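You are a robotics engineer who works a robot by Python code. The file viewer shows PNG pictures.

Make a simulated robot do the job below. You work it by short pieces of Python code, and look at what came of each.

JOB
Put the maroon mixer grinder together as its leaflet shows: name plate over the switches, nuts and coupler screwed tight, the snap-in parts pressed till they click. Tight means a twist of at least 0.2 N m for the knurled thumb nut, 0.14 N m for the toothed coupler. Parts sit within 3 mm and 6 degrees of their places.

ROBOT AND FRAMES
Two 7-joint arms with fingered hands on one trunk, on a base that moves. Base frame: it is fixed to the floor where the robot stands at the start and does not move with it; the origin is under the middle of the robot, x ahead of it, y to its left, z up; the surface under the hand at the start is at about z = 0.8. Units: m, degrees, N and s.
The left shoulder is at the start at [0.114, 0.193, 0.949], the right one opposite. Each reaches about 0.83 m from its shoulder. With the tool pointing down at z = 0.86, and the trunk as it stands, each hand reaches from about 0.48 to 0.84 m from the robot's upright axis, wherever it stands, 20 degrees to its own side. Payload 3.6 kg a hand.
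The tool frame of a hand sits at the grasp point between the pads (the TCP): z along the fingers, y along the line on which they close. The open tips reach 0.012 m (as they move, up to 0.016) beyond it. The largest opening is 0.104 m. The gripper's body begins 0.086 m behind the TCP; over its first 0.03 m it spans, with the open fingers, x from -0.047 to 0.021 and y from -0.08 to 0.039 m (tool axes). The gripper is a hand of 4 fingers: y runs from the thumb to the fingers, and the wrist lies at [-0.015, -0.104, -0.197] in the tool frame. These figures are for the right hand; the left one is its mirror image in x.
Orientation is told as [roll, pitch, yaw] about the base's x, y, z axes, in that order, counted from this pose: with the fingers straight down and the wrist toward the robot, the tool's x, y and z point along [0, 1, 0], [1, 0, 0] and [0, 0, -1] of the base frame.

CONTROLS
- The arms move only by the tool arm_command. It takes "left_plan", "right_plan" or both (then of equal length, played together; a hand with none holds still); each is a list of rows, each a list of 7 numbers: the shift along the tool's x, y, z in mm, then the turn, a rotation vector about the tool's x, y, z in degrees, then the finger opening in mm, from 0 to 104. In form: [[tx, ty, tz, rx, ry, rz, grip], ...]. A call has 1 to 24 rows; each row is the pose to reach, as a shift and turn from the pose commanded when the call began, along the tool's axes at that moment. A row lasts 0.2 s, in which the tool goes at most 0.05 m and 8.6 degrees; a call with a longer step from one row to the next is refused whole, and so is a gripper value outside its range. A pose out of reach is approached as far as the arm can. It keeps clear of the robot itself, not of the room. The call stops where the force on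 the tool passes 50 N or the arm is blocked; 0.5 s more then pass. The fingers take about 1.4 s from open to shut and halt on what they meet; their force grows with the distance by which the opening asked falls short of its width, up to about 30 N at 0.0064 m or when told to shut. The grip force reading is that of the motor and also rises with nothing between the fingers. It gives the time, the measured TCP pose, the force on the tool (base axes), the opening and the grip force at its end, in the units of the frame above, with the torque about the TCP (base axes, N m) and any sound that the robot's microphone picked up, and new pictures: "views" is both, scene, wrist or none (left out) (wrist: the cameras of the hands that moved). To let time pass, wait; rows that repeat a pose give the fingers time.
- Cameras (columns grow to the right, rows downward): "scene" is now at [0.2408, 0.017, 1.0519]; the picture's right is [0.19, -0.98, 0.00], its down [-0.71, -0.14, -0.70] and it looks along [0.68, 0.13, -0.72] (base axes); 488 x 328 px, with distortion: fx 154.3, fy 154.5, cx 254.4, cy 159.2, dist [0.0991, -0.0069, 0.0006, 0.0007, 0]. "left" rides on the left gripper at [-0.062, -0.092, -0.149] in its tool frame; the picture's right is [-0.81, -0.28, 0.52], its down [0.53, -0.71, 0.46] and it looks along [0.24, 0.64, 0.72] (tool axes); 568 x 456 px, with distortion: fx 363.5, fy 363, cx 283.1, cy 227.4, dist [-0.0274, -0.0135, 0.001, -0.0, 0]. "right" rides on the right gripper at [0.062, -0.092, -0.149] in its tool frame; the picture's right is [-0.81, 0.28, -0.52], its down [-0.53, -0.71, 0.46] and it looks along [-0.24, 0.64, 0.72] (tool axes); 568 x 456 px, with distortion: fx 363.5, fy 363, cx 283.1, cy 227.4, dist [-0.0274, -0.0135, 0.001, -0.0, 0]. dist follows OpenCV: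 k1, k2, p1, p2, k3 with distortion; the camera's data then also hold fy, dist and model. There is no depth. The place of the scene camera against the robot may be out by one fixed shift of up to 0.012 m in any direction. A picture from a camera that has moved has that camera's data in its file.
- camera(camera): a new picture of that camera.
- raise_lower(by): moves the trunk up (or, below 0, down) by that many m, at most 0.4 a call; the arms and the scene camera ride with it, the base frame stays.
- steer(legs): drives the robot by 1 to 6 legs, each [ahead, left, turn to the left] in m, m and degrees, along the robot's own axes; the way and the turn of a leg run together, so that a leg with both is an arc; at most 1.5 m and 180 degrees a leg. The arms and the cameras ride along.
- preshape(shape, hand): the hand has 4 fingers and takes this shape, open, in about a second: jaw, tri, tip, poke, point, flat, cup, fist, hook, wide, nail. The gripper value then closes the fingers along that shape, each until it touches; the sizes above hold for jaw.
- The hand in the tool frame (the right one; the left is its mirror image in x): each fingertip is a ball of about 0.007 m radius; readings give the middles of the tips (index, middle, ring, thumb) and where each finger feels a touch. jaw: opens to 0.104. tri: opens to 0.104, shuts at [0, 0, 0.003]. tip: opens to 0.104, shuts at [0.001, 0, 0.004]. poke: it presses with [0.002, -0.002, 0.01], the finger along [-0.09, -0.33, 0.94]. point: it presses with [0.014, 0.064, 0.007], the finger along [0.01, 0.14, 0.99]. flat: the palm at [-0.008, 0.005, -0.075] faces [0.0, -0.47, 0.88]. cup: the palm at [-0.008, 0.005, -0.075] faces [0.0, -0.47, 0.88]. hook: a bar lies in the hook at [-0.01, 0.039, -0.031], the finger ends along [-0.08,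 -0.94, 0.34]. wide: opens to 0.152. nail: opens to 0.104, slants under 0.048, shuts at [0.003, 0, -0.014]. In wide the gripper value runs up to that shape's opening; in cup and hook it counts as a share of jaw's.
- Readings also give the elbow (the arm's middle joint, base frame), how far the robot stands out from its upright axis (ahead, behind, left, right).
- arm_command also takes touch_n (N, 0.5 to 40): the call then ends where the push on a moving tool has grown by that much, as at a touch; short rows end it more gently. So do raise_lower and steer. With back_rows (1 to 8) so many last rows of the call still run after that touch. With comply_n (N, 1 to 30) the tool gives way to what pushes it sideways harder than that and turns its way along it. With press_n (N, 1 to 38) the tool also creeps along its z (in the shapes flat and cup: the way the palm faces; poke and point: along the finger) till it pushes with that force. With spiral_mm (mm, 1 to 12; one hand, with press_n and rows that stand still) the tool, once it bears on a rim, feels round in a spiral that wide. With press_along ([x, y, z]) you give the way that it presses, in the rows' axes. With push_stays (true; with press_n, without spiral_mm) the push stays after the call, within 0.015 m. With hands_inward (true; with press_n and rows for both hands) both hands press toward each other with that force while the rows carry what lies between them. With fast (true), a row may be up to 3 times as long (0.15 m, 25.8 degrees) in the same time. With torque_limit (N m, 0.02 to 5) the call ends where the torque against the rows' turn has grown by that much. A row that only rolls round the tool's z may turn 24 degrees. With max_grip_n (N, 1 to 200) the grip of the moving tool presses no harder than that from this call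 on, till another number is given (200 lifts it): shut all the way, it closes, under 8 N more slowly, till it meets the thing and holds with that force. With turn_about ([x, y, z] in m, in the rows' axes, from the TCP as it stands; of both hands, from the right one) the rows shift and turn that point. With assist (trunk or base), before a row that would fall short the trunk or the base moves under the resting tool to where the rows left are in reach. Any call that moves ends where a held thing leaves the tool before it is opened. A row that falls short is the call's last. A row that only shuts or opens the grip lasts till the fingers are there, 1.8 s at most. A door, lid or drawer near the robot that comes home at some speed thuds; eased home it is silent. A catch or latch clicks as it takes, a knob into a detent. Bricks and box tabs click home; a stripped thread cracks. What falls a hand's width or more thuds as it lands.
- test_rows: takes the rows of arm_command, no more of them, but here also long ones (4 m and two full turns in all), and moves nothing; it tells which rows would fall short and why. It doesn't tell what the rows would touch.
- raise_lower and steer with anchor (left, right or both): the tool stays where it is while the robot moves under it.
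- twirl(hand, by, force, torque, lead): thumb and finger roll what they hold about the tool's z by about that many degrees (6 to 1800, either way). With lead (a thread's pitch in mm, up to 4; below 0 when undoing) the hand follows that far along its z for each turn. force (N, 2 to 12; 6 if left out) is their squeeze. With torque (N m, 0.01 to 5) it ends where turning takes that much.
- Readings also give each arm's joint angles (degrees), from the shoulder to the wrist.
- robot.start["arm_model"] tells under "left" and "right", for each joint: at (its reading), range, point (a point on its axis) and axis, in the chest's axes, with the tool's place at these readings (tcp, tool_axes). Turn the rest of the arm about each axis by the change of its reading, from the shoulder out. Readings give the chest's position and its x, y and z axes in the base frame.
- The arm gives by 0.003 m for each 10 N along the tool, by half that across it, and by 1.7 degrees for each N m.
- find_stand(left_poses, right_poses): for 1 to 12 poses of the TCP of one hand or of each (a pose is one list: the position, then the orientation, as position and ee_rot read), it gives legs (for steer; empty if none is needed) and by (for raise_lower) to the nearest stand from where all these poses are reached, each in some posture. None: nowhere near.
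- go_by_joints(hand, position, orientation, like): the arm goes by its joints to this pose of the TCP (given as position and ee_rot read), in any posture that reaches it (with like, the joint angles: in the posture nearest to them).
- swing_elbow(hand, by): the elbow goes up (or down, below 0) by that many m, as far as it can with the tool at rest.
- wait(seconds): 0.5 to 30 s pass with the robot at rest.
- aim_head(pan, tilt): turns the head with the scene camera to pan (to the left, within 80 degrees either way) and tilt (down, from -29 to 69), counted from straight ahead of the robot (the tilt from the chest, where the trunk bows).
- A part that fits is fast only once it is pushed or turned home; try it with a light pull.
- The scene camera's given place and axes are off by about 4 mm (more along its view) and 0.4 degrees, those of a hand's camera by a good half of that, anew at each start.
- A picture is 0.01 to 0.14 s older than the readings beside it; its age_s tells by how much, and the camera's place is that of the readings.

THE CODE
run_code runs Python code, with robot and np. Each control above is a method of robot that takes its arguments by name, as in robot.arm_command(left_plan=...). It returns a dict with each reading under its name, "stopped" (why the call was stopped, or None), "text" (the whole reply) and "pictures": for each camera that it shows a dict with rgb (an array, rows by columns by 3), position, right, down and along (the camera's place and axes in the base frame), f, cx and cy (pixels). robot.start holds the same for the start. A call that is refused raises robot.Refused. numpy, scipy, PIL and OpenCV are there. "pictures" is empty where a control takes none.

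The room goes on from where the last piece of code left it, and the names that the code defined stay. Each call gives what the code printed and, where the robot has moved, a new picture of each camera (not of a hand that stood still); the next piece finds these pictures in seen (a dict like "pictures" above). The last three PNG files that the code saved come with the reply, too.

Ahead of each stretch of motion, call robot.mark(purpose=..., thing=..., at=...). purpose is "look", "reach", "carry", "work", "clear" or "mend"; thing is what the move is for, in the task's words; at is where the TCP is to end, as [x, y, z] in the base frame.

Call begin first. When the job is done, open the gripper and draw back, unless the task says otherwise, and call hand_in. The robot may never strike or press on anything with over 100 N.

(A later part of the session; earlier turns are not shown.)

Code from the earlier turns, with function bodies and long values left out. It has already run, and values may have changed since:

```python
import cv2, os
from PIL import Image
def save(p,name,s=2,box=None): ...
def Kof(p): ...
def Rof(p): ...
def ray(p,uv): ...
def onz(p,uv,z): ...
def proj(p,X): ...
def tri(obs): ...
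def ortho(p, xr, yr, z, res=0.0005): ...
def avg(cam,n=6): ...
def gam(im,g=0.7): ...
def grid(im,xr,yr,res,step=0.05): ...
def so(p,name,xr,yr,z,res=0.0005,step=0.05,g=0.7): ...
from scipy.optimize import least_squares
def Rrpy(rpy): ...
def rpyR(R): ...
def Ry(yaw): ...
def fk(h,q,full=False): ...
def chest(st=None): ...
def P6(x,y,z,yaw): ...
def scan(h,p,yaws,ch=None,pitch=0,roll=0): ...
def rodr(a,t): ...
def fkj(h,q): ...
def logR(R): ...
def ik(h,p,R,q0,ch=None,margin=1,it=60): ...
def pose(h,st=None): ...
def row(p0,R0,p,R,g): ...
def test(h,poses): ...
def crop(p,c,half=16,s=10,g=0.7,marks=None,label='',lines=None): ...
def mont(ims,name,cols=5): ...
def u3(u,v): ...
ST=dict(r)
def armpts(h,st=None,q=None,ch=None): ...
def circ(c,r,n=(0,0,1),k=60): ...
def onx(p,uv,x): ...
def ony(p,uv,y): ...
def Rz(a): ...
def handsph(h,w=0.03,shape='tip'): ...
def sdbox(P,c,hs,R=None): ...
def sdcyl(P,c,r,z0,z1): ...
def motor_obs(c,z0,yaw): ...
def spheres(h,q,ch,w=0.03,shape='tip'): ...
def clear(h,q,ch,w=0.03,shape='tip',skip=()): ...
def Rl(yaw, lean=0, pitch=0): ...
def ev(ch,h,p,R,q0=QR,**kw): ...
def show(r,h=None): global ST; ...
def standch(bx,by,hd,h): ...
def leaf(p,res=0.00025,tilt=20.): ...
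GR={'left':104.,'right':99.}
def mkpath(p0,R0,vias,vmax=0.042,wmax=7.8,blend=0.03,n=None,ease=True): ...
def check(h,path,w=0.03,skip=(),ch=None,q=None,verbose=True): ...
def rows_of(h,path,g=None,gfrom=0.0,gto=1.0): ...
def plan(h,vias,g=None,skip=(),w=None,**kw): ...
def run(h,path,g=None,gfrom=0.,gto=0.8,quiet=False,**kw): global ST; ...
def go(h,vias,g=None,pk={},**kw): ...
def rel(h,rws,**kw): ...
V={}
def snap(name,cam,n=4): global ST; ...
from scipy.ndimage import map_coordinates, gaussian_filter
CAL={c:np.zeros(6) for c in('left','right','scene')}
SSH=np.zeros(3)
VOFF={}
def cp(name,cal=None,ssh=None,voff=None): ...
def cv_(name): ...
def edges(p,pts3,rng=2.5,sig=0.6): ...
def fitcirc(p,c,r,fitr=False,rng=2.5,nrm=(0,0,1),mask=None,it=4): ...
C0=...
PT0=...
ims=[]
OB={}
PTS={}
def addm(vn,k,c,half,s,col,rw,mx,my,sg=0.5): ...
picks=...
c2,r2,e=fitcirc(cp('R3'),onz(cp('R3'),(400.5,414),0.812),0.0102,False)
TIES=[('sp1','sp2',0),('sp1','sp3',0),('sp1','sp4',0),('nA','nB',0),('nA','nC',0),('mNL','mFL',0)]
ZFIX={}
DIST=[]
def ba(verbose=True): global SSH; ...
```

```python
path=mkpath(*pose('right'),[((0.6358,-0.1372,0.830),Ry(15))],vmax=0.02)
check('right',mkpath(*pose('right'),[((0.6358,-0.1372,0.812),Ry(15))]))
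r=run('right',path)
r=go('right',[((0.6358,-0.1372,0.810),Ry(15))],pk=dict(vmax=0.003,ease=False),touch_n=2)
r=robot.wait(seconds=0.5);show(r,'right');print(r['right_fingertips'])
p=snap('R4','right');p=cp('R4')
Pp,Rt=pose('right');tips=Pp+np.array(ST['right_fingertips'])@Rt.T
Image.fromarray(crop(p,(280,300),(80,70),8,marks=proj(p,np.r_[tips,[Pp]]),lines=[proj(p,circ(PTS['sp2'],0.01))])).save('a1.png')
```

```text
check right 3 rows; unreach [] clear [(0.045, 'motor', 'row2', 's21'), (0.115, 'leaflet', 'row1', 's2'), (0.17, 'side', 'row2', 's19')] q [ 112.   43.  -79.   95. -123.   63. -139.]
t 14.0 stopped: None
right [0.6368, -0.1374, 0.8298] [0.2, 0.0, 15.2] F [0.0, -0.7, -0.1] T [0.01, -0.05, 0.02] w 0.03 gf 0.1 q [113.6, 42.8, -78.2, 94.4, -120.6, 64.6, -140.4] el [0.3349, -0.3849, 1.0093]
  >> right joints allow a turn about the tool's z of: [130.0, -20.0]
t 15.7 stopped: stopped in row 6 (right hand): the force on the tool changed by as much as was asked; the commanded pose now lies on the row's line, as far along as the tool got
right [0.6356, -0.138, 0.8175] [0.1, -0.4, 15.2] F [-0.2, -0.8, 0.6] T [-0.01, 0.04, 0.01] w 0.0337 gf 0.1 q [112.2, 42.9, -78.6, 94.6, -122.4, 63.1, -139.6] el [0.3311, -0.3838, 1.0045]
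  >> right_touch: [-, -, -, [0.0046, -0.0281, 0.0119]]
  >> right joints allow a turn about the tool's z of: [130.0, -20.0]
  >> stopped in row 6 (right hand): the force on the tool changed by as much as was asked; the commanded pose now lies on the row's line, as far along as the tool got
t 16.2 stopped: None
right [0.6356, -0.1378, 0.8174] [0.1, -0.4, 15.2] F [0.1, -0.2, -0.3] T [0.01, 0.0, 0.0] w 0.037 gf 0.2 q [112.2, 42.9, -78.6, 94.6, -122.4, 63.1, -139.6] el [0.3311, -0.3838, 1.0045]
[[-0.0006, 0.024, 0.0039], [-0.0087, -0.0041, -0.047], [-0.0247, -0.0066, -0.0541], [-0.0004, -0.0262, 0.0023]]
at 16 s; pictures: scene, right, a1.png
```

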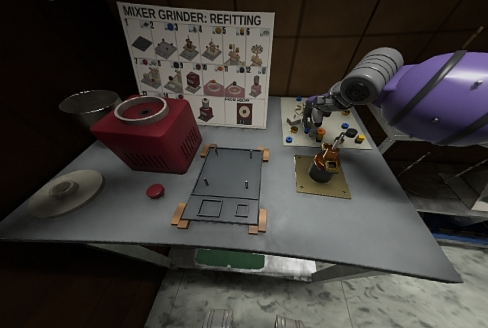

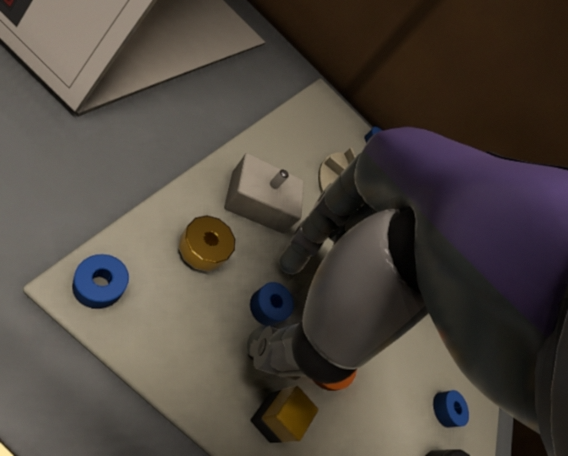

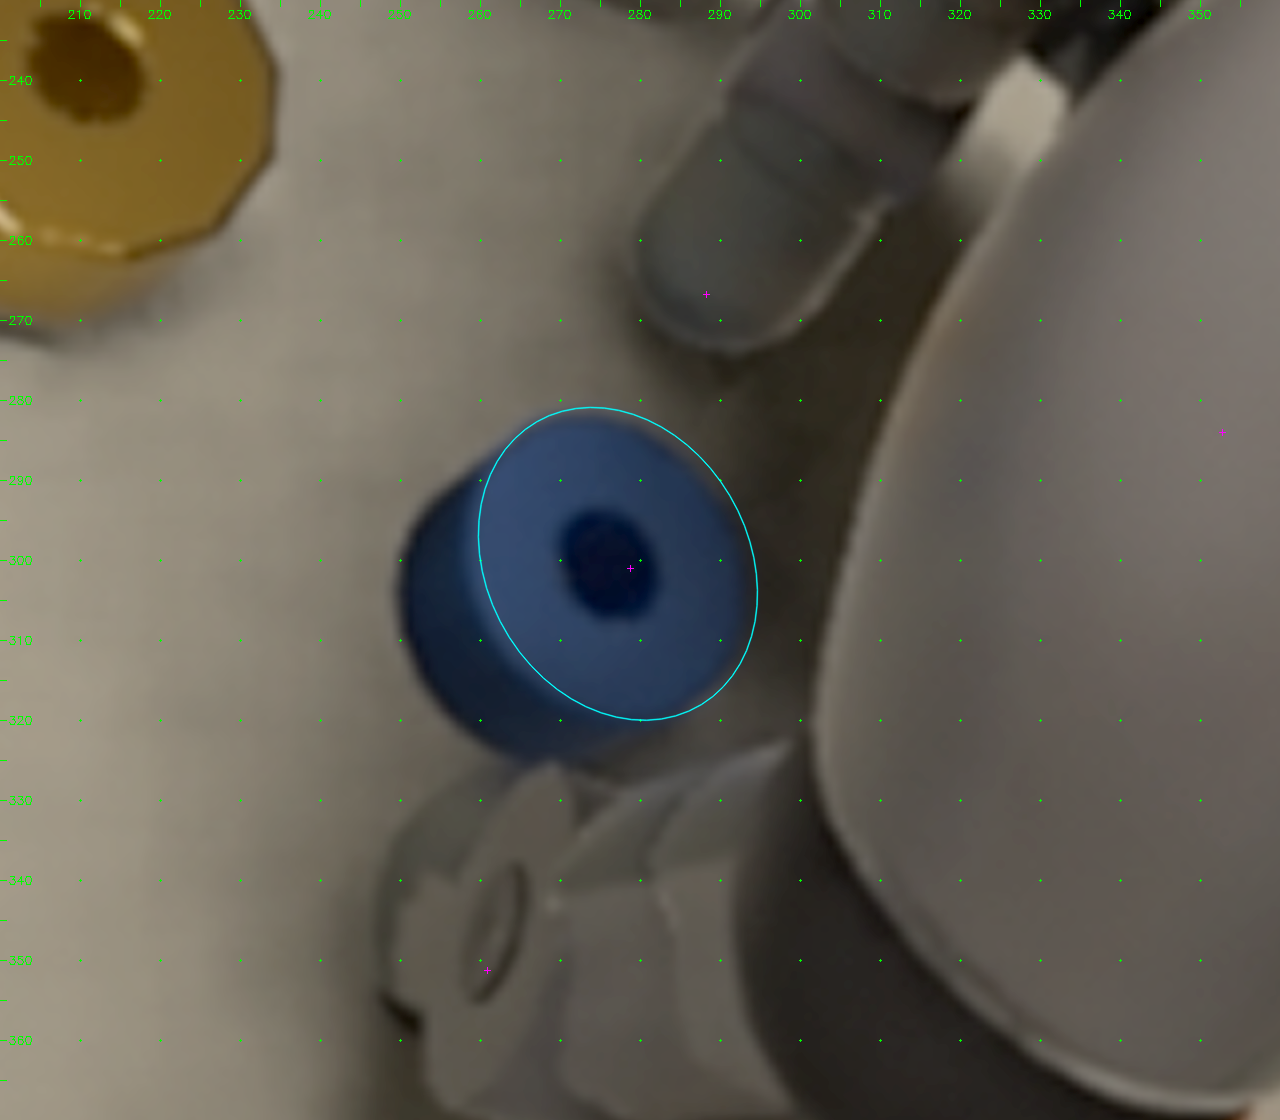

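```python
def obscirc(vn,k,rr,c=None,fitr=False,sg=0.3,rng=3.,mask=None):
    p=cv_(vn);c=PTS[k] if c is None else c
    c2,r2,e=fitcirc(p,c,rr,fitr,rng=rng,mask=mask);OB[(vn,k)]=(proj(p,c2),sg);PTS.setdefault(k,np.array(c2))
    return crop(p,proj(p,c2),30,5,lines=[proj(p,circ(c2,r2))],label='%s %s r%.1f e%.2f'%(vn,k,r2*1000,e))
ims=[obscirc('R4',k,rr,fitr=True) for k,rr in (('sp1',.01),('sp2',.01),('sp3',.01),('nA',.0125))]
p=cp('R4')
for k in ('mNL','mFL','lfS','sw1','swS'): ims.append(crop(p,proj(p,PTS[k]),15,10,marks=proj(p,PTS[k]),label=k))
mont(ims,'a1.png',5)
```

```text
at 16 s; pictures: a1.png
```

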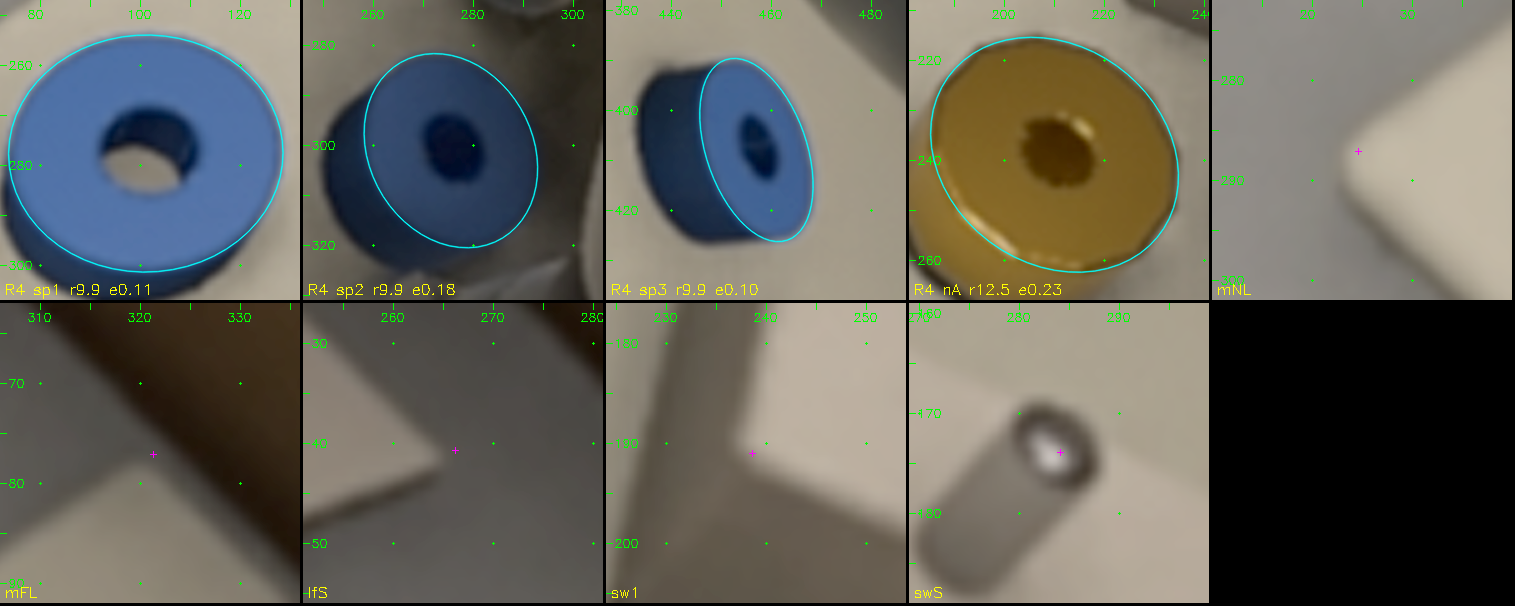

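```python
import inspect
for k,uv in dict(mNL=(25.0,289.3),mFL=(320,77.5),lfS=(265.2,41.7),sw1=(237.3,191.3),swS=(283.6,173.3)).items(): OB[('R4',k)]=(np.array(uv),0.5)
ZFIX['mNL']=(0.806,0.0007)
VSD=np.array([.0005]*3+[.002]*3)
def ba(verbose=True,only=None):
    global SSH
    names=sorted({k for (v,k) in OB});views=sorted({v for (v,k) in OB});cams=['left','right','scene']
    x0=np.r_[np.concatenate([CAL[c] for c in cams]),SSH,np.concatenate([VOFF.get(v,np.zeros(6)) for v in views]),np.concatenate([PTS[k] for k in names])]
    byv={v:[k for (vv,k) in OB if vv==v] for v in views};ix={k:i for i,k in enumerate(names)}
    UV={v:np.array([OB[(v,k)][0] for k in byv[v]]) for v in views};SG={v:np.array([OB[(v,k)][1] for k in byv[v]])[:,None] for v in views}
    P0=np.array([PTS[k] for k in names])
    def un(x): return x[:18].reshape(3,6),x[18:21],x[21:21+6*len(views)].reshape(-1,6),x[21+6*len(views):].reshape(-1,3)
    def f(x,full=False):
        cal,ssh,vo,P=un(x);res=[];det={}
        for i,v in enumerate(views):
            q=cp(v,cal[cams.index(V[v]['cam'])],ssh,vo[i]);e=proj(q,P[[ix[k] for k in byv[v]]])-UV[v];det[v]=e;res.append((e/SG[v]).ravel())
        if full: return det
        res+=[(cal[:2]/np.array([.002,.002,.003,.004,.004,.004])).ravel(),cal[2]/np.array([.004,.004,.006,.007,.007,.007]),ssh/0.007,(vo/VSD).ravel(),((P-P0)/0.05).ravel()]
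        res.append([(P[ix[a],2]-P[ix[b],2]-d)/0.0001 for a,b,d in TIES if a in ix and b in ix])
        res.append([(P[ix[a],2]-z)/s for a,(z,s) in ZFIX.items() if a in ix])
        res.append([(np.linalg.norm(P[ix[a]]-P[ix[b]])-d)/s for a,b,d,s in DIST if a in ix and b in ix])
        return np.concatenate(res)
    s=least_squares(f,x0,x_scale=0.001,loss='soft_l1',f_scale=2.0,max_nfev=15)
    cal,SSH,vo,P=un(s.x)
    for i,c in enumerate(cams): CAL[c]=cal[i].copy()
    for i,v in enumerate(views): VOFF[v]=vo[i].copy()
    for k in names: PTS[k]=P[ix[k]].copy()
    sd=np.sqrt(np.diag(np.linalg.inv(s.jac.T@s.jac)));sc,_,_,sP=un(sd)
    if verbose:
        for i,c in enumerate(cams): print(c,(CAL[c][:3]*1000).round(2),np.degrees(CAL[c][3:]).round(2),'sd',(sc[i][:3]*1000).round(1),np.degrees(sc[i][3:]).round(2))
        print('ssh',SSH*1000)
        det=f(s.x,True)
        for v in views:
            bad=[(k,e.round(1)) for k,e in zip(byv[v],det[v]) if np.linalg.norm(e)>1.0]
            if only is None or v in only or bad: print(v,'rms %.2f'%np.sqrt((det[v]**2).mean()),(VOFF[v][:3]*1000).round(1),np.degrees(VOFF[v][3:]).round(2),bad)
        print('; '.join('%s %s~%.1f'%(k,PTS[k].round(4),1000*sP[ix[k]].max()) for k in names))
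ba()
def intool(vn,X):
    p=V[vn];P_,R_=pose(p['cam'],p['st']);return R_.T@(np.array(X)-P_)*1000
p=cp('R4');X=onz(p,OB[('R4','sp2')][0],PTS['sp2'][2]);print(X,intool('R4',X))
```

```text
left [0. 0. 0.] [0. 0. 0.] sd [2. 2. 3.] [0.23 0.23 0.23]
right [ 0.24 -0.42  1.19] [-0.18 -0.01  0.04] sd [1.8 1.8 1.9] [0.15 0.13 0.21]
scene [0. 0. 0.] [ 0. -0. -0.] sd [4. 4. 6.] [0.4 0.4 0.4]
ssh [-0.  0. -0.]
R1 rms 0.14 [ 0.1 -0.2  0. ] [-0.06 -0.03  0.01] []
R2 rms 0.21 [-0.1  0.   0. ] [ 0.03  0.04 -0.06] []
R3 rms 0.29 [-0.2  0.3 -0.3] [0.01 0.03 0.02] [('mNL', array([1.2, 0.3]))]
R4 rms 0.24 [ 0.2 -0.1  0.3] [0.01 0.   0.01] []
lfS [0.8314 0.0021 0.8051]~3.1; mFL [ 0.8549 -0.0518  0.806 ]~2.9; mNL [ 0.5659 -0.0568  0.806 ]~2.3; nA [ 0.6318 -0.0925  0.8209]~2.5; nB [ 0.5907 -0.225   0.8209]~2.6; nC [ 0.7438 -0.2843  0.8209]~3.0; plFL [ 0.5287 -0.0893  0.8077]~2.3; sp1 [ 0.5851 -0.0742  0.8178]~2.3; sp2 [ 0.6339 -0.1367  0.8178]~2.4; sp3 [ 0.6673 -0.2632  0.8178]~2.6; sp4 [ 0.8352 -0.1269  0.8178]~2.8; sw1 [ 0.6594 -0.0846  0.8276]~2.7; swS [ 0.6819 -0.0949  0.839 ]~2.8
Traceback (most recent call last):
  File "code22", line 40, in <module>
    p=cp('R4');X=onz(p,OB[('R4','sp2')][0],PTS['sp2'][2]);print(X,intool('R4',X))
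                                                                  ~~~~~~^^^^^^^^
  File "code22", line 39, in intool
    p=V[vn];P_,R_=pose(p['cam'],p['st']);return R_.T@(np.array(X)-P_)*1000
                  ~~~~^^^^^^^^^^^^^^^^^^
  File "code7", line 32, in pose
    return np.array(st[h+'_position']),Rrpy(st[h+'_ee_rot'])
                    ~~^^^^^^^^^^^^^^^
KeyError: 'right_position'
at 16 s; pictures: none, as the robot has not moved
```

```python
def snap(name,cam,n=4):
    ps=[robot.camera(camera=cam)['pictures'][cam] for i in range(n)]
    p=dict(ps[-1]); p['rgb']=np.mean([q['rgb'].astype(np.float32) for q in ps],0).round().astype(np.uint8)
    p['cam']=cam;p['st']={k:v for k,v in ST.items() if k not in('pictures','text')};V[name]=p
    return cp(name)
V['R4']['st']=dict(ST)
print(X,intool('R4',X))
P_,R_=pose('right');print(R_.T@(V['R4']['position']-P_),R_.T@Rof(V['R4']))
d=intool('R4',X)
r=rel('right',[[d[0]*0.8,d[1]*0.5,-0.7,0,0,0,34],[d[0]*0.8,d[1]*0.5,-0.7,0,0,0,0]],max_grip_n=8)
print(r['right_fingertips'])
p=snap('R5','right')
Pp,Rt=pose('right');tips=Pp+np.array(ST['right_fingertips'])@Rt.T
c2,r2,e=fitcirc(p,PTS['sp2'],0.01,False,rng=4);print(c2,intool('R5',c2),e)
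Image.fromarray(crop(p,(280,300),(60,50),8,marks=proj(p,np.r_[tips,[Pp]]),lines=[proj(p,circ(c2,0.01))])).save('a1.png')
```

```text
[ 0.6335 -0.1365  0.8178] [ 1.7978 -1.6578 -0.4068]
[ 0.0624 -0.0911 -0.1494] [[-0.8116 -0.5308 -0.2443]
 [ 0.2731 -0.7142  0.6446]
 [-0.5165  0.4564  0.7245]]
t 18.1 stopped: None
right [0.6342, -0.1342, 0.8176] [0.1, -0.5, 15.2] F [-1.2, 0.5, 0.5] T [-0.01, 0.02, 0.0] w 0.0147 gf 8.2 q [112.3, 42.9, -78.6, 95.2, -122.5, 63.5, -139.1] el [0.3311, -0.3838, 1.0045]
  >> right_touch: [[0.0022, 0.0109, 0.0041], -, -, [0.0012, -0.0085, 0.0035]]
  >> right joints allow a turn about the tool's z of: [130.0, -20.0]
[[0.001, 0.0144, 0.0044], [-0.0076, -0.0033, -0.0521], [-0.0247, -0.0071, -0.0608], [0.0006, -0.0133, 0.0029]]
[ 0.6345 -0.1365  0.8178] [-2.3193 -0.2992 -0.205 ] 1.5400054087585278
at 18 s; pictures: scene, right, a1.png
```

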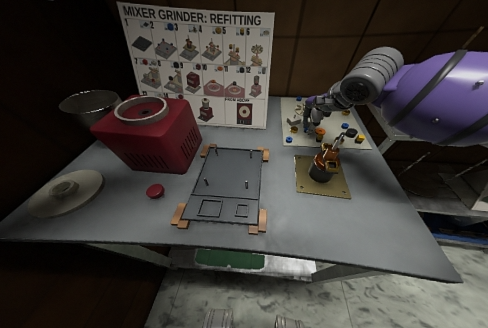

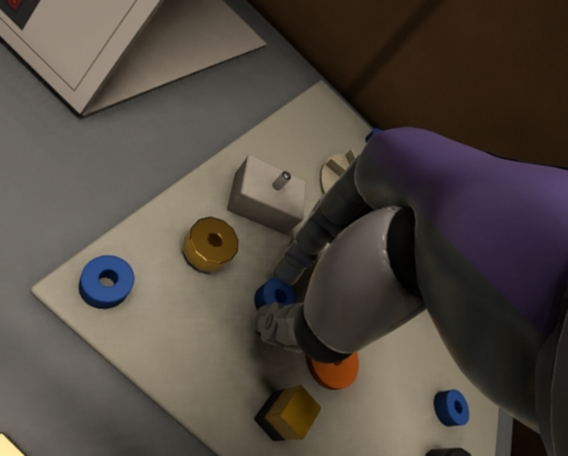

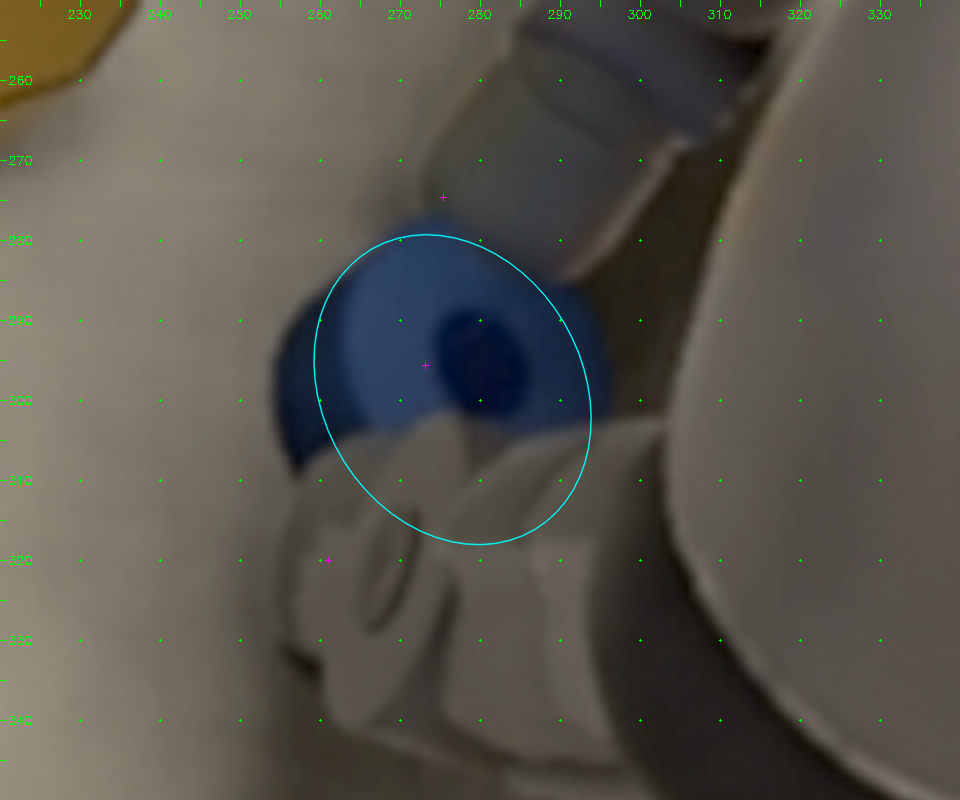

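```python
def camtool(p,st,h):
    P_,R_=pose(h,st);return R_.T@(p['position']-P_),R_.T@Rof(p)
for h in('left','right'):
    t_,R_=camtool(robot.start['pictures'][h],robot.start,h);print(h,t_,R_.ravel())
print(camtool(V['R5'],V['R5']['st'],'right'))
for i in range(3):
    q=robot.camera(camera='right');print(q['pictures']['right']['position'],q['pictures']['right']['along'],q['text'][:200])
print(V['R5']['position'],V['R4']['position'])
print(repr(V['R5']['position'][0]),repr(V['R5']['along'][0]))
print(r['text'])
```

```text
left [-0.0608 -0.0922 -0.1487] [-0.8106  0.5327  0.2431 -0.2764 -0.7141  0.6431  0.5161  0.4543  0.7261]
right [ 0.064  -0.0911 -0.1493] [-0.8096 -0.5339 -0.2441  0.2757 -0.7128  0.6448 -0.5182  0.4548  0.7244]
(array([ 0.0588, -0.0913, -0.1501]), array([[-0.8104, -0.5323, -0.2446],
       [ 0.2755, -0.7147,  0.6428],
       [-0.5169,  0.4537,  0.7259]]))
[ 0.5295 -0.102   0.967 ] [ 0.6902 -0.0646 -0.7207] taken
[ 0.5295 -0.102   0.967 ] [ 0.6902 -0.0646 -0.7207] taken
[ 0.5295 -0.102   0.967 ] [ 0.6902 -0.0646 -0.7207] taken
[ 0.5295 -0.102   0.967 ] [ 0.5304 -0.102   0.9663]
np.float64(0.5295) np.float64(0.6902)
time_s: 18.1
left_position: [0.4848, 0.2268, 1.1247]
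left_ee_rot: [-0.1, -0.1, 0.0]
left_wrist_force: [-0.2, -0.2, 0.3]
left_ft_torque: [0.02, -0.01, 0.01]
left_width: 0.1037
left_grip_force: 0.1
left_shape: jaw
left_fingertips: [[-0.0064, 0.0581, 0.0033], [0.0108, 0.0596, 0.0036], [0.028, 0.0597, 0.0003], [0.0, -0.0587, 0.0018]]
left_joint angles: [135.7, 51.0, -47.2, 108.3, 80.2, -115.0, 49.0]
left_elbow: [0.2954, 0.4236, 1.1094]
right_position: [0.6342, -0.1342, 0.8176]
right_ee_rot: [0.1, -0.5, 15.2]
right_wrist_force: [-1.2, 0.5, 0.5]
right_ft_torque: [-0.01, 0.02, 0.0]
right_width: 0.0147
right_grip_force: 8.2
right_shape: tip
right_fingertips: [[0.001, 0.0144, 0.0044], [-0.0076, -0.0033, -0.0521], [-0.0247, -0.0071, -0.0608], [0.0006, -0.0133, 0.0029]]
right_touch: [[0.0022, 0.0109, 0.0041], -, -, [0.0012, -0.0085, 0.0035]]
right_joint angles: [112.3, 42.9, -78.6, 95.2, -122.5, 63.5, -139.1]
right_elbow: [0.3311, -0.3838, 1.0045]
right joints allow a turn about the tool's z of: [130.0, -20.0]
trunk travel left (down, up): [-0.281, 0.255]
robot x, y, heading: [0.0023, -0.0046, 0.1]
stands out: [0.68, 0.287, 0.5, 0.455]
chest position: [0.0743, 0.0002, 1.064]
chest axes: [[0.8173, 0.0, -0.5762], [0.0, 1.0, 0.0], [0.5762, 0.0, 0.8173]]
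head pan, tilt: [5.1, 50.0]
at 18 s; pictures: none, as the robot has not moved
```

```python
def resect(vn,ks=None,sd=np.array([.0015]*3+[.004]*3)):
    ks=ks or [k for (v,k) in OB if v==vn]
    def f(x):
        q=cp(vn,voff=x);return np.r_[np.concatenate([(proj(q,PTS[k])-OB[(vn,k)][0])/OB[(vn,k)][1] for k in ks]),x/sd]
    s=least_squares(f,np.zeros(6),x_scale=0.001);VOFF[vn]=s.x;print(vn,'off',(s.x[:3]*1000).round(2),np.degrees(s.x[3:]).round(2),'res',np.abs(s.fun[:-6]).max().round(2))
ims=[obscirc('R5',k,rr,fitr=False,rng=7) for k,rr in (('sp1',.01),('sp3',.01),('nA',.0125))]
p=cp('R5')
for k in ('mNL','mFL','lfS','sw1','swS'): ims.append(crop(p,proj(p,PTS[k]),15,10,marks=proj(p,PTS[k]),label=k))
mont(ims,'a1.png',4)
resect('R5')
for vn in ('R3','R4','R5'):
    for k in ('R0','R1','R2'): pass
    p=V[vn];print(vn,p['position'],p['along'],p['right'],p['st'].get('right_position'),p['st'].get('right_ee_rot'))
```

```text
R5 off [-0.5   1.4   0.77] [ 0.09  0.01 -0.05] res 0.14
R3 [ 0.5344 -0.0984  1.0136] [ 0.6785 -0.077  -0.7305] [ 0.4749 -0.7126  0.5163] None None
R4 [ 0.5304 -0.102   0.9663] [ 0.6906 -0.0642 -0.7204] [ 0.4731 -0.7134  0.517 ] [0.6356, -0.1378, 0.8174] [0.1, -0.4, 15.2]
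R5 [ 0.5295 -0.102   0.967 ] [ 0.6902 -0.0646 -0.7207] [ 0.4742 -0.7119  0.5179] [0.6342, -0.1342, 0.8176] [0.1, -0.5, 15.2]
at 18 s; pictures: a1.png
```

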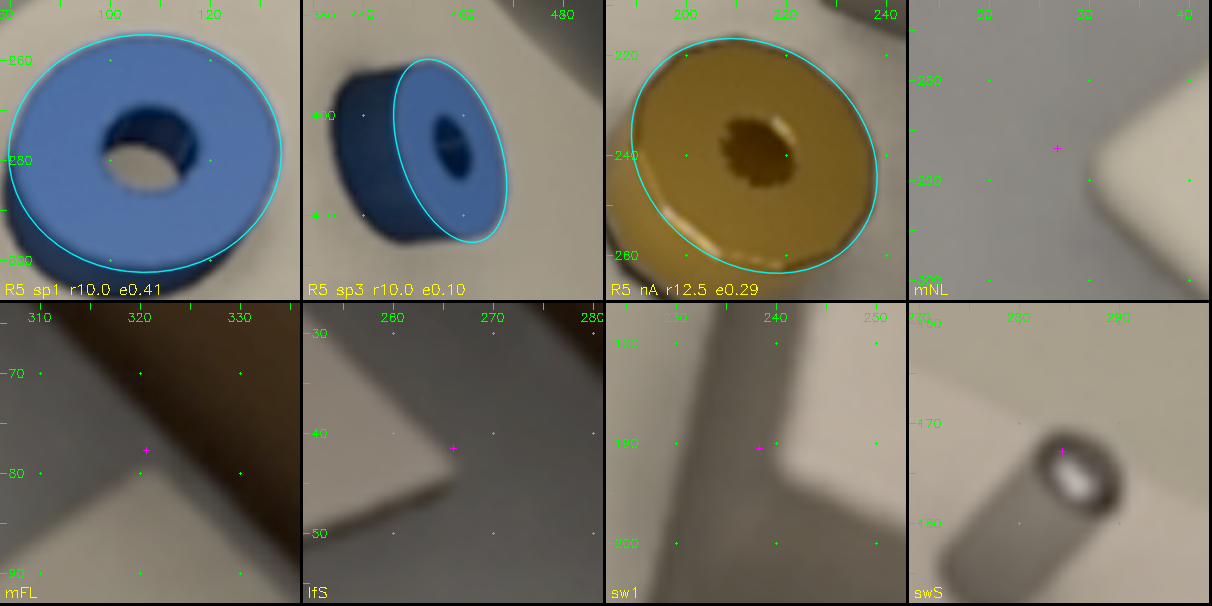

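```python
def orth(R): U,_,W=np.linalg.svd(R);return U@W
Rr=orth(np.array([[-0.8105,-0.5328,-0.2440],[0.2755,-0.7135,0.6440],[-0.517,0.455,0.7252]]))
Rlf=orth(np.array([[-0.8105,0.5328,0.2440],[-0.2755,-0.7135,0.6440],[0.517,0.455,0.7252]]))
TC={'right':(np.array([0.062,-0.0918,-0.1492]),Rr),'left':(np.array([-0.062,-0.0918,-0.1492]),Rlf)}
def tcp_from_cam(h,pos,Rc):
    R=orth(Rc)@TC[h][1].T;return np.array(pos)-R@TC[h][0],R
def tcp_of_view(vn):
    p=V[vn];vo=VOFF.get(vn,np.zeros(6))
    return tcp_from_cam(p['cam'],p['position']+vo[:3],cv2.Rodrigues(vo[3:].copy())[0]@Rof(p))
def toolcam(vn):
    # the calibrated camera expressed in the tool frame
    p=dict(V[vn]);h=p['cam'];t,R=TC[h];c=CAL[h]
    p['position']=t+R@c[:3];p['right'],p['down'],p['along']=(R@cv2.Rodrigues(c[3:].copy())[0]).T;return p
def meas(h,st=None):
    st=st or ST;return np.array(st[h+'_position']),Rrpy(st[h+'_ee_rot'])
EST={}
def setest(h,p,R,sp=0.0004,sr=0.1): EST[h]=dict(p=np.array(p),R=R,vp=np.full(3,sp**2),vr=sr**2)
def upd(h,p,R,sp=0.0011,sr=0.2):
    E=EST[h]
    if np.linalg.norm(p-E['p'])>0.005: print('   !! pose off from the expected by',((p-E['p'])*1000).round(1));E['vp']=E['vp']+0.01**2
    dr=logR(R@E['R'].T)
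    if np.degrees(np.linalg.norm(dr))>1.3: print('   !! turn off by',np.degrees(dr).round(1));E['vr']+=25
    k=E['vp']/(E['vp']+sp**2);E['p']=E['p']+k*(p-E['p']);E['vp']=E['vp']*(1-k)
    k=E['vr']/(E['vr']+sr**2);E['R']=cv2.Rodrigues(dr*k)[0]@E['R'];E['vr']*=1-k
def pose(h,st=None):
    return (EST[h]['p'].copy(),EST[h]['R'].copy()) if st is None else meas(h,st)
def after(h,rw,r,free=False):
    E=EST[h];last=np.array(rw[-1],float);d=E['R']@last[:3]/1000;ang=np.linalg.norm(last[3:6])
    E['p']=E['p']+d;E['R']=E['R']@cv2.Rodrigues(np.radians(last[3:6]))[0]
    n=np.linalg.norm(d);E['vp']=E['vp']+0.00015**2+(0.004*n)**2+(ang*1e-5)**2;E['vr']+=0.03**2+(n*0.7)**2+(ang*0.004)**2
    if r['stopped'] or free:
        u=np.abs(d)/max(n,1e-9) if not free else np.ones(3)
        m=meas(h,r)[0]
        if not free:
            e=d/max(n,1e-9);E['p']=E['p']+e*((m-E['p'])@e)
            if ang>1: E['R']=meas(h,r)[1];E['p']=m
        else: E['p']=m;E['R']=meas(h,r)[1];E['vr']+=0.2**2
        E['vp']=E['vp']+(u*0.0015)**2
    upd(h,*meas(h,r))
def run(h,path,g=None,gfrom=0.,gto=0.8,**kw):
    return rel(h,rows_of(h,path,g,gfrom,gto),**kw)
def rel(h,rws,**kw):
    assert len(rws)<=24,len(rws)
    r=robot.arm_command(**{h+'_plan':[list(map(float,x)) for x in rws]},**kw);GR[h]=float(rws[-1][6]);show(r,h)
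    after(h,rws,r,free=any(k in kw for k in('press_n','comply_n','assist','back_rows')));print('   est',EST[h]['p'],rpyR(EST[h]['R']).round(2));return r
def snap(name,cam,n=4):
    ps=[robot.camera(camera=cam)['pictures'][cam] for i in range(n)]
    p=dict(ps[-1]); p['rgb']=np.mean([q['rgb'].astype(np.float32) for q in ps],0).round().astype(np.uint8)
    p['cam']=cam;p['st']={k:v for k,v in ST.items() if k not in('pictures','text')};p['raw']=(p['position'],Rof(p))
    if cam!='scene':
        upd(cam,*tcp_from_cam(cam,p['position'],Rof(p)));P_,R_=pose(cam)
        p['position']=P_+R_@TC[cam][0];p['right'],p['down'],p['along']=(R_@TC[cam][1]).T
    V[name]=p
    return cp(name)
def show(r,h=None):
    global ST
    ST=dict(r)
    if r['stopped']: print('STOP:',r['stopped'])
    for hh in ([h] if h else ['left','right']):
        print('t',r['time_s'],hh,r[hh+'_position'],r[hh+'_ee_rot'],'F',r[hh+'_wrist_force'],'T',r[hh+'_ft_torque'],'w',r[hh+'_width'],'gf',r[hh+'_grip_force'],'q',np.round(r[hh+'_joint angles']).astype(int).tolist(),'el',np.round(r[hh+'_elbow'],2))
    known=('time_s','left_','right_','trunk travel','robot x','stands out','chest ','head pan','right joints allow','left joints allow')
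    for l in r['text'].split('\n'):
        if (not l.startswith(known) or '_touch' in l) and l!=r['stopped']: print('  >>',l)
setest('right',*tcp_of_view('R5'));setest('left',*meas('left'),0.001,0.2)
print(EST['right']['p'],rpyR(EST['right']['R']))
pt=toolcam('R5');c2,r2,e=fitcirc(pt,onz(pt,(280.3,295.5),0.0),0.0035,True);print('hole in tool',c2*1000,r2,e,proj(pt,c2))
# wrist cylinder added to the model
_sph=spheres
def spheres(h,q,ch,w=0.03,shape='tip'):
    A,rr=_sph(h,q,ch,w,shape);c,C=ch;P,Rt,pts,axs=fkj(h,q)
    return np.r_[A,[c+C@(pts[5]+axs[5]*t) for t in(-0.05,0.05)]],np.r_[rr,0.03,0.03]
P_,R_=pose('right')
path=plan('right',[(P_+[0,0,0.06],R_),((0.53,0.02,0.905),Ry(15)),((0.497,0.043,0.888),Ry(15))])
```

```text
[ 0.6348 -0.1358  0.8191] [ 0.1657 -0.4333 15.1001]
hole in tool [0.1276 1.3357 0.    ] 0.003421103568708978 0.18082623752948324 [280.0538 295.5426]
check right 9 rows; unreach [] clear [(0.045, 'motor', 'row0', 's26'), (0.088, 'leaflet', 'row3', 's1'), (0.143, 'housing', 'row8', 's2')] q [ 121.   22.  -80.  116. -125.   91. -105.]
every row is in reach
at 18 s; pictures: scene
```

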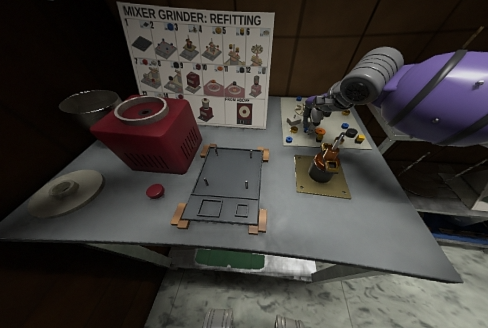

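```python
robot.mark(purpose='carry',thing='blue spacer',at=[0.497,0.043,0.825])
r=run('right',path)
p=snap('R6','right');s=snap('S7','scene');l=snap('L2','left')
Image.fromarray(crop(p,(284,228),(284,228),3)).save('a1.png')
```

```text
t 20.4 right [0.4954, 0.0443, 0.887] [-0.2, 0.1, 15.1] F [0.0, -0.1, -0.5] T [-0.03, -0.04, -0.02] w 0.0153 gf 8.0 q [121, 22, -79, 116, -126, 92, -105] el [ 0.39 -0.28  1.03]
  >> right_touch: [[-0.0004, 0.0095, 0.0038], -, -, [0.0003, -0.0079, 0.0028]]
   est [0.4962 0.0436 0.8875] [-0.1   0.05 15.05]
at 20 s; pictures: scene, right, a1.png
```

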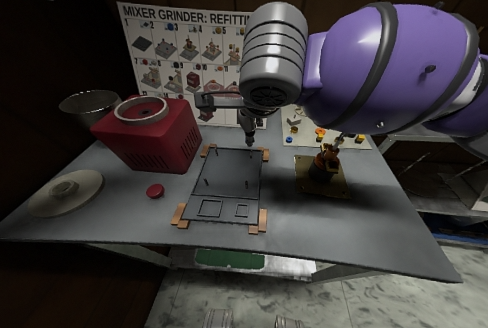

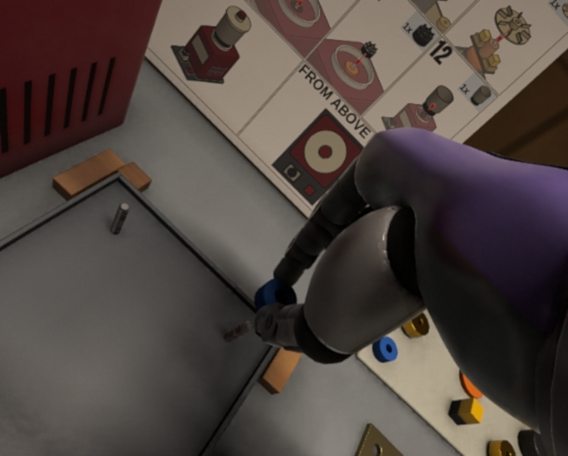

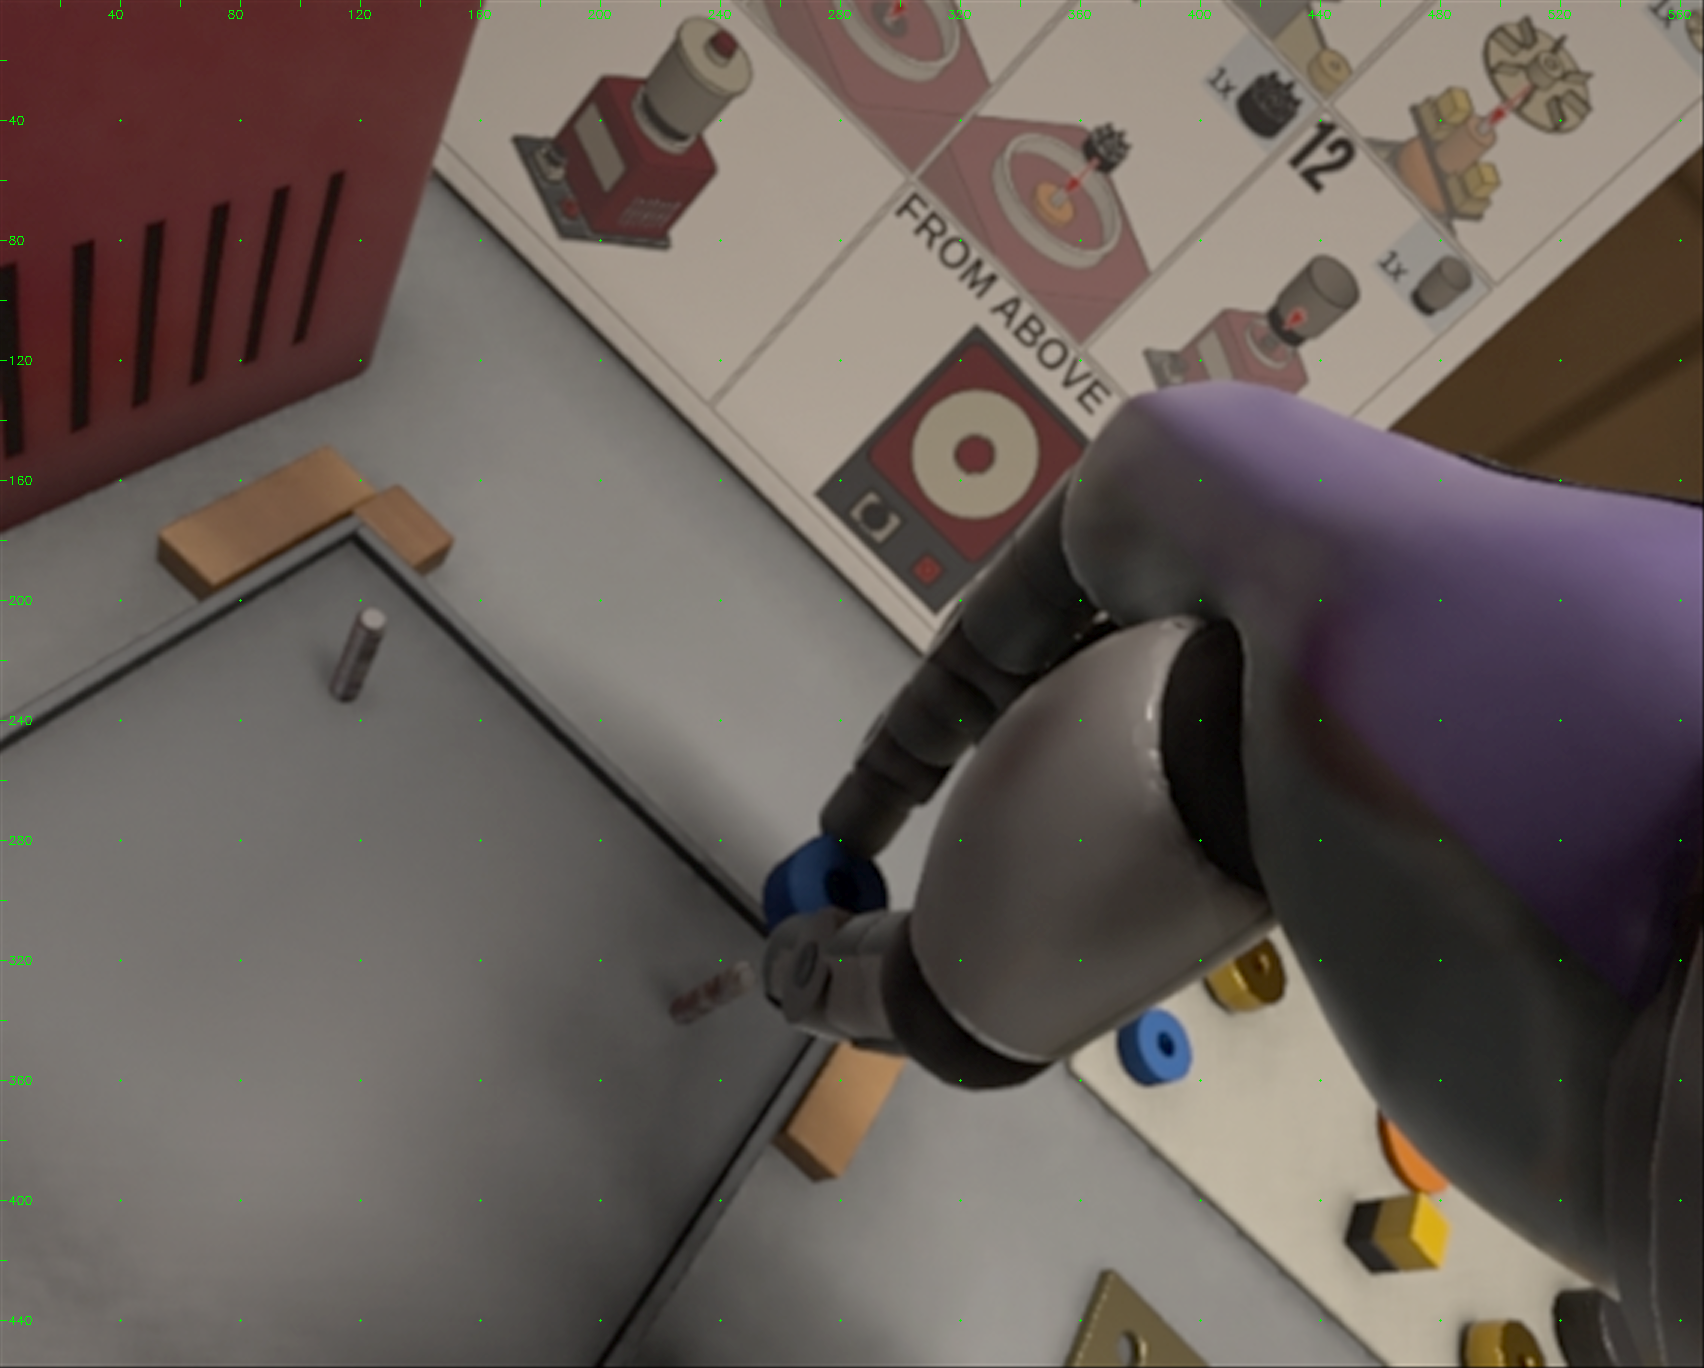

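```python
class Sheet:
    def __init__(s,items,half=12,sc=8,cols=9,name='a1.png',g=0.6,mark=True):
        s.it=[];ims=[];s.half=half;s.sc=sc;s.cols=cols
        for vn,k,c in items:
            p=cv_(vn);u=proj(p,c) if len(c)==3 else np.array(c)
            if not(0<=u[0]<p['rgb'].shape[1] and 0<=u[1]<p['rgb'].shape[0]): continue
            s.it.append((vn,k,c,u));ims.append(crop(p,u,half,sc,g,marks=u if mark else None,label=vn+' '+k))
        mont(ims,name,cols)
    def pick(s,pts,sg=0.4):
        w=2*s.half*s.sc+3
        for pt in pts:
            mx,my=pt[:2];col=int(mx//w);rw=int(my//w);vn,k,c,u=s.it[rw*s.cols+col]
            addm(vn,k,u,s.half,s.sc,col,rw,mx,my,pt[2] if len(pt)>2 else sg)
            if k not in PTS and len(c)==3: PTS[k]=np.array(c,float)
G=dict(tFR=(0.498,0.044,0.841),tFL=(0.498,0.144,0.841),tNL=(0.398,0.144,0.841),tNR=(0.398,0.044,0.841),bFR=(0.498,0.044,0.811),bFL=(0.498,0.144,0.811),bNL=(0.398,0.144,0.811),bNR=(0.398,0.044,0.811))
items=[(vn,k,c) for vn in('R6','R2','R1','L0','L2','S0','S3','S5') for k,c in G.items() if not(vn[0]=='S' and k[0]=='b' and vn!='S3')]
items+=[('R6',k,PTS[k]) for k in('sp1','nA','mNL','plFL')]+[('L2',k,PTS[k]) for k in('sp4','mFL','sw1')]
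sh=Sheet(items)
```

```text
at 20 s; pictures: a1.png
```

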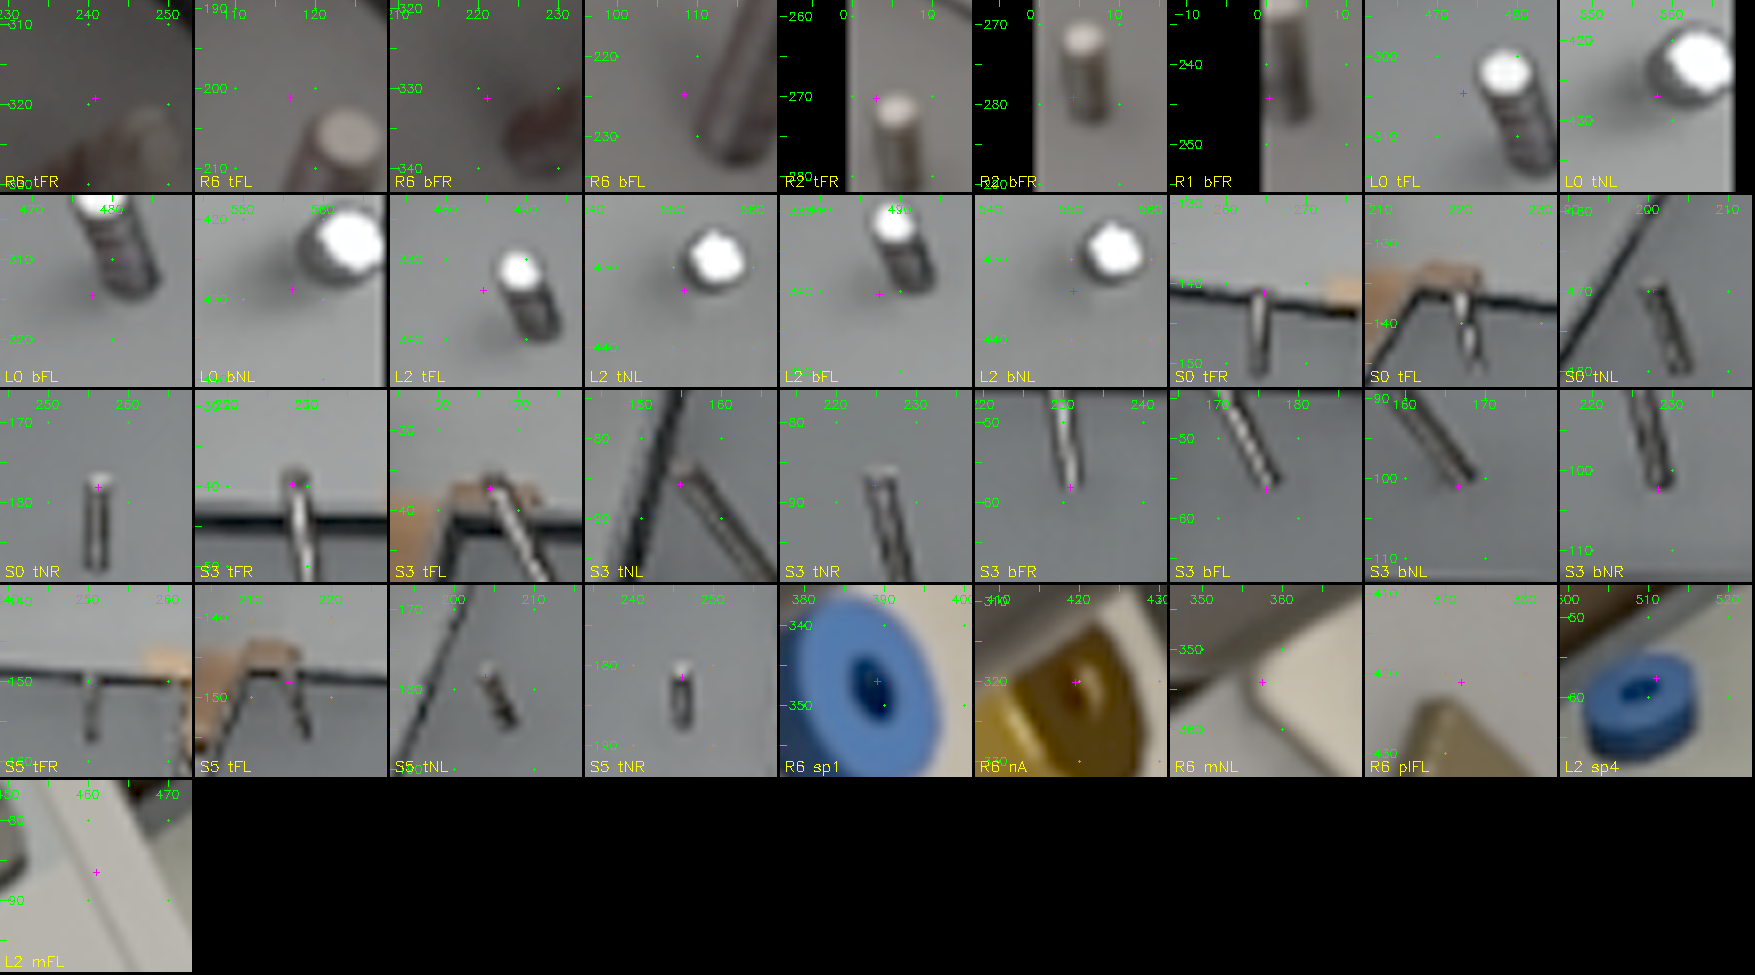

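```python
sh.pick([(146,130,0.6),(347,137),(525,133,0.8),(719,146,0.7),(896,109),(1091,109,0.6),(1293,108,0.7),(1505,73),(1697,63,0.6),(131,279,0.7),(520,270),(716,257),(917,279,0.7),
 (1260,292,0.6),(1461,291,0.6),(1657,287,0.6),(99,481,0.5),(295,475,0.6),(494,481,0.6),(684,469,0.6),(882,472,0.6),(1072,479,0.7),(1269,479,0.7),(1464,475,0.7),(1658,478,0.7),(682,667,0.6),(485,670,0.7),
 (872,689),(1240,684,0.7),(1446,695,0.7),(1639,690)])
def onleaf(p,uv):
    o=np.array([0.642,0.007,0.805]);n=np.array([np.cos(np.radians(30)),0,-np.sin(np.radians(30))]);d=ray(p,uv);return p['position']+d*((o-p['position'])@n)/(d@n)
p=cp('R6');G2=dict(lfC=onleaf(p,u3(974,454)),lfR=onleaf(p,u3(927,569)),lfTL=onleaf(p,u3(976,325)),lfBL=onleaf(p,u3(814,494)),lfCap=onleaf(p,u3(724,42)),
 kA=onz(p,u3(157,538),0.816),kB=onz(p,u3(328,447),0.816),kC=onz(p,u3(453,540),0.816),kD=onz(p,u3(773,1135),0.816),kE=onz(p,u3(838,1177),0.816))
sh=Sheet([(vn,k,c) for vn in('R6','R2','R1','L0','L2','S0','S5') for k,c in G2.items()],half=11,sc=8,cols=10)
```

```text
at 20 s; pictures: a1.png
```

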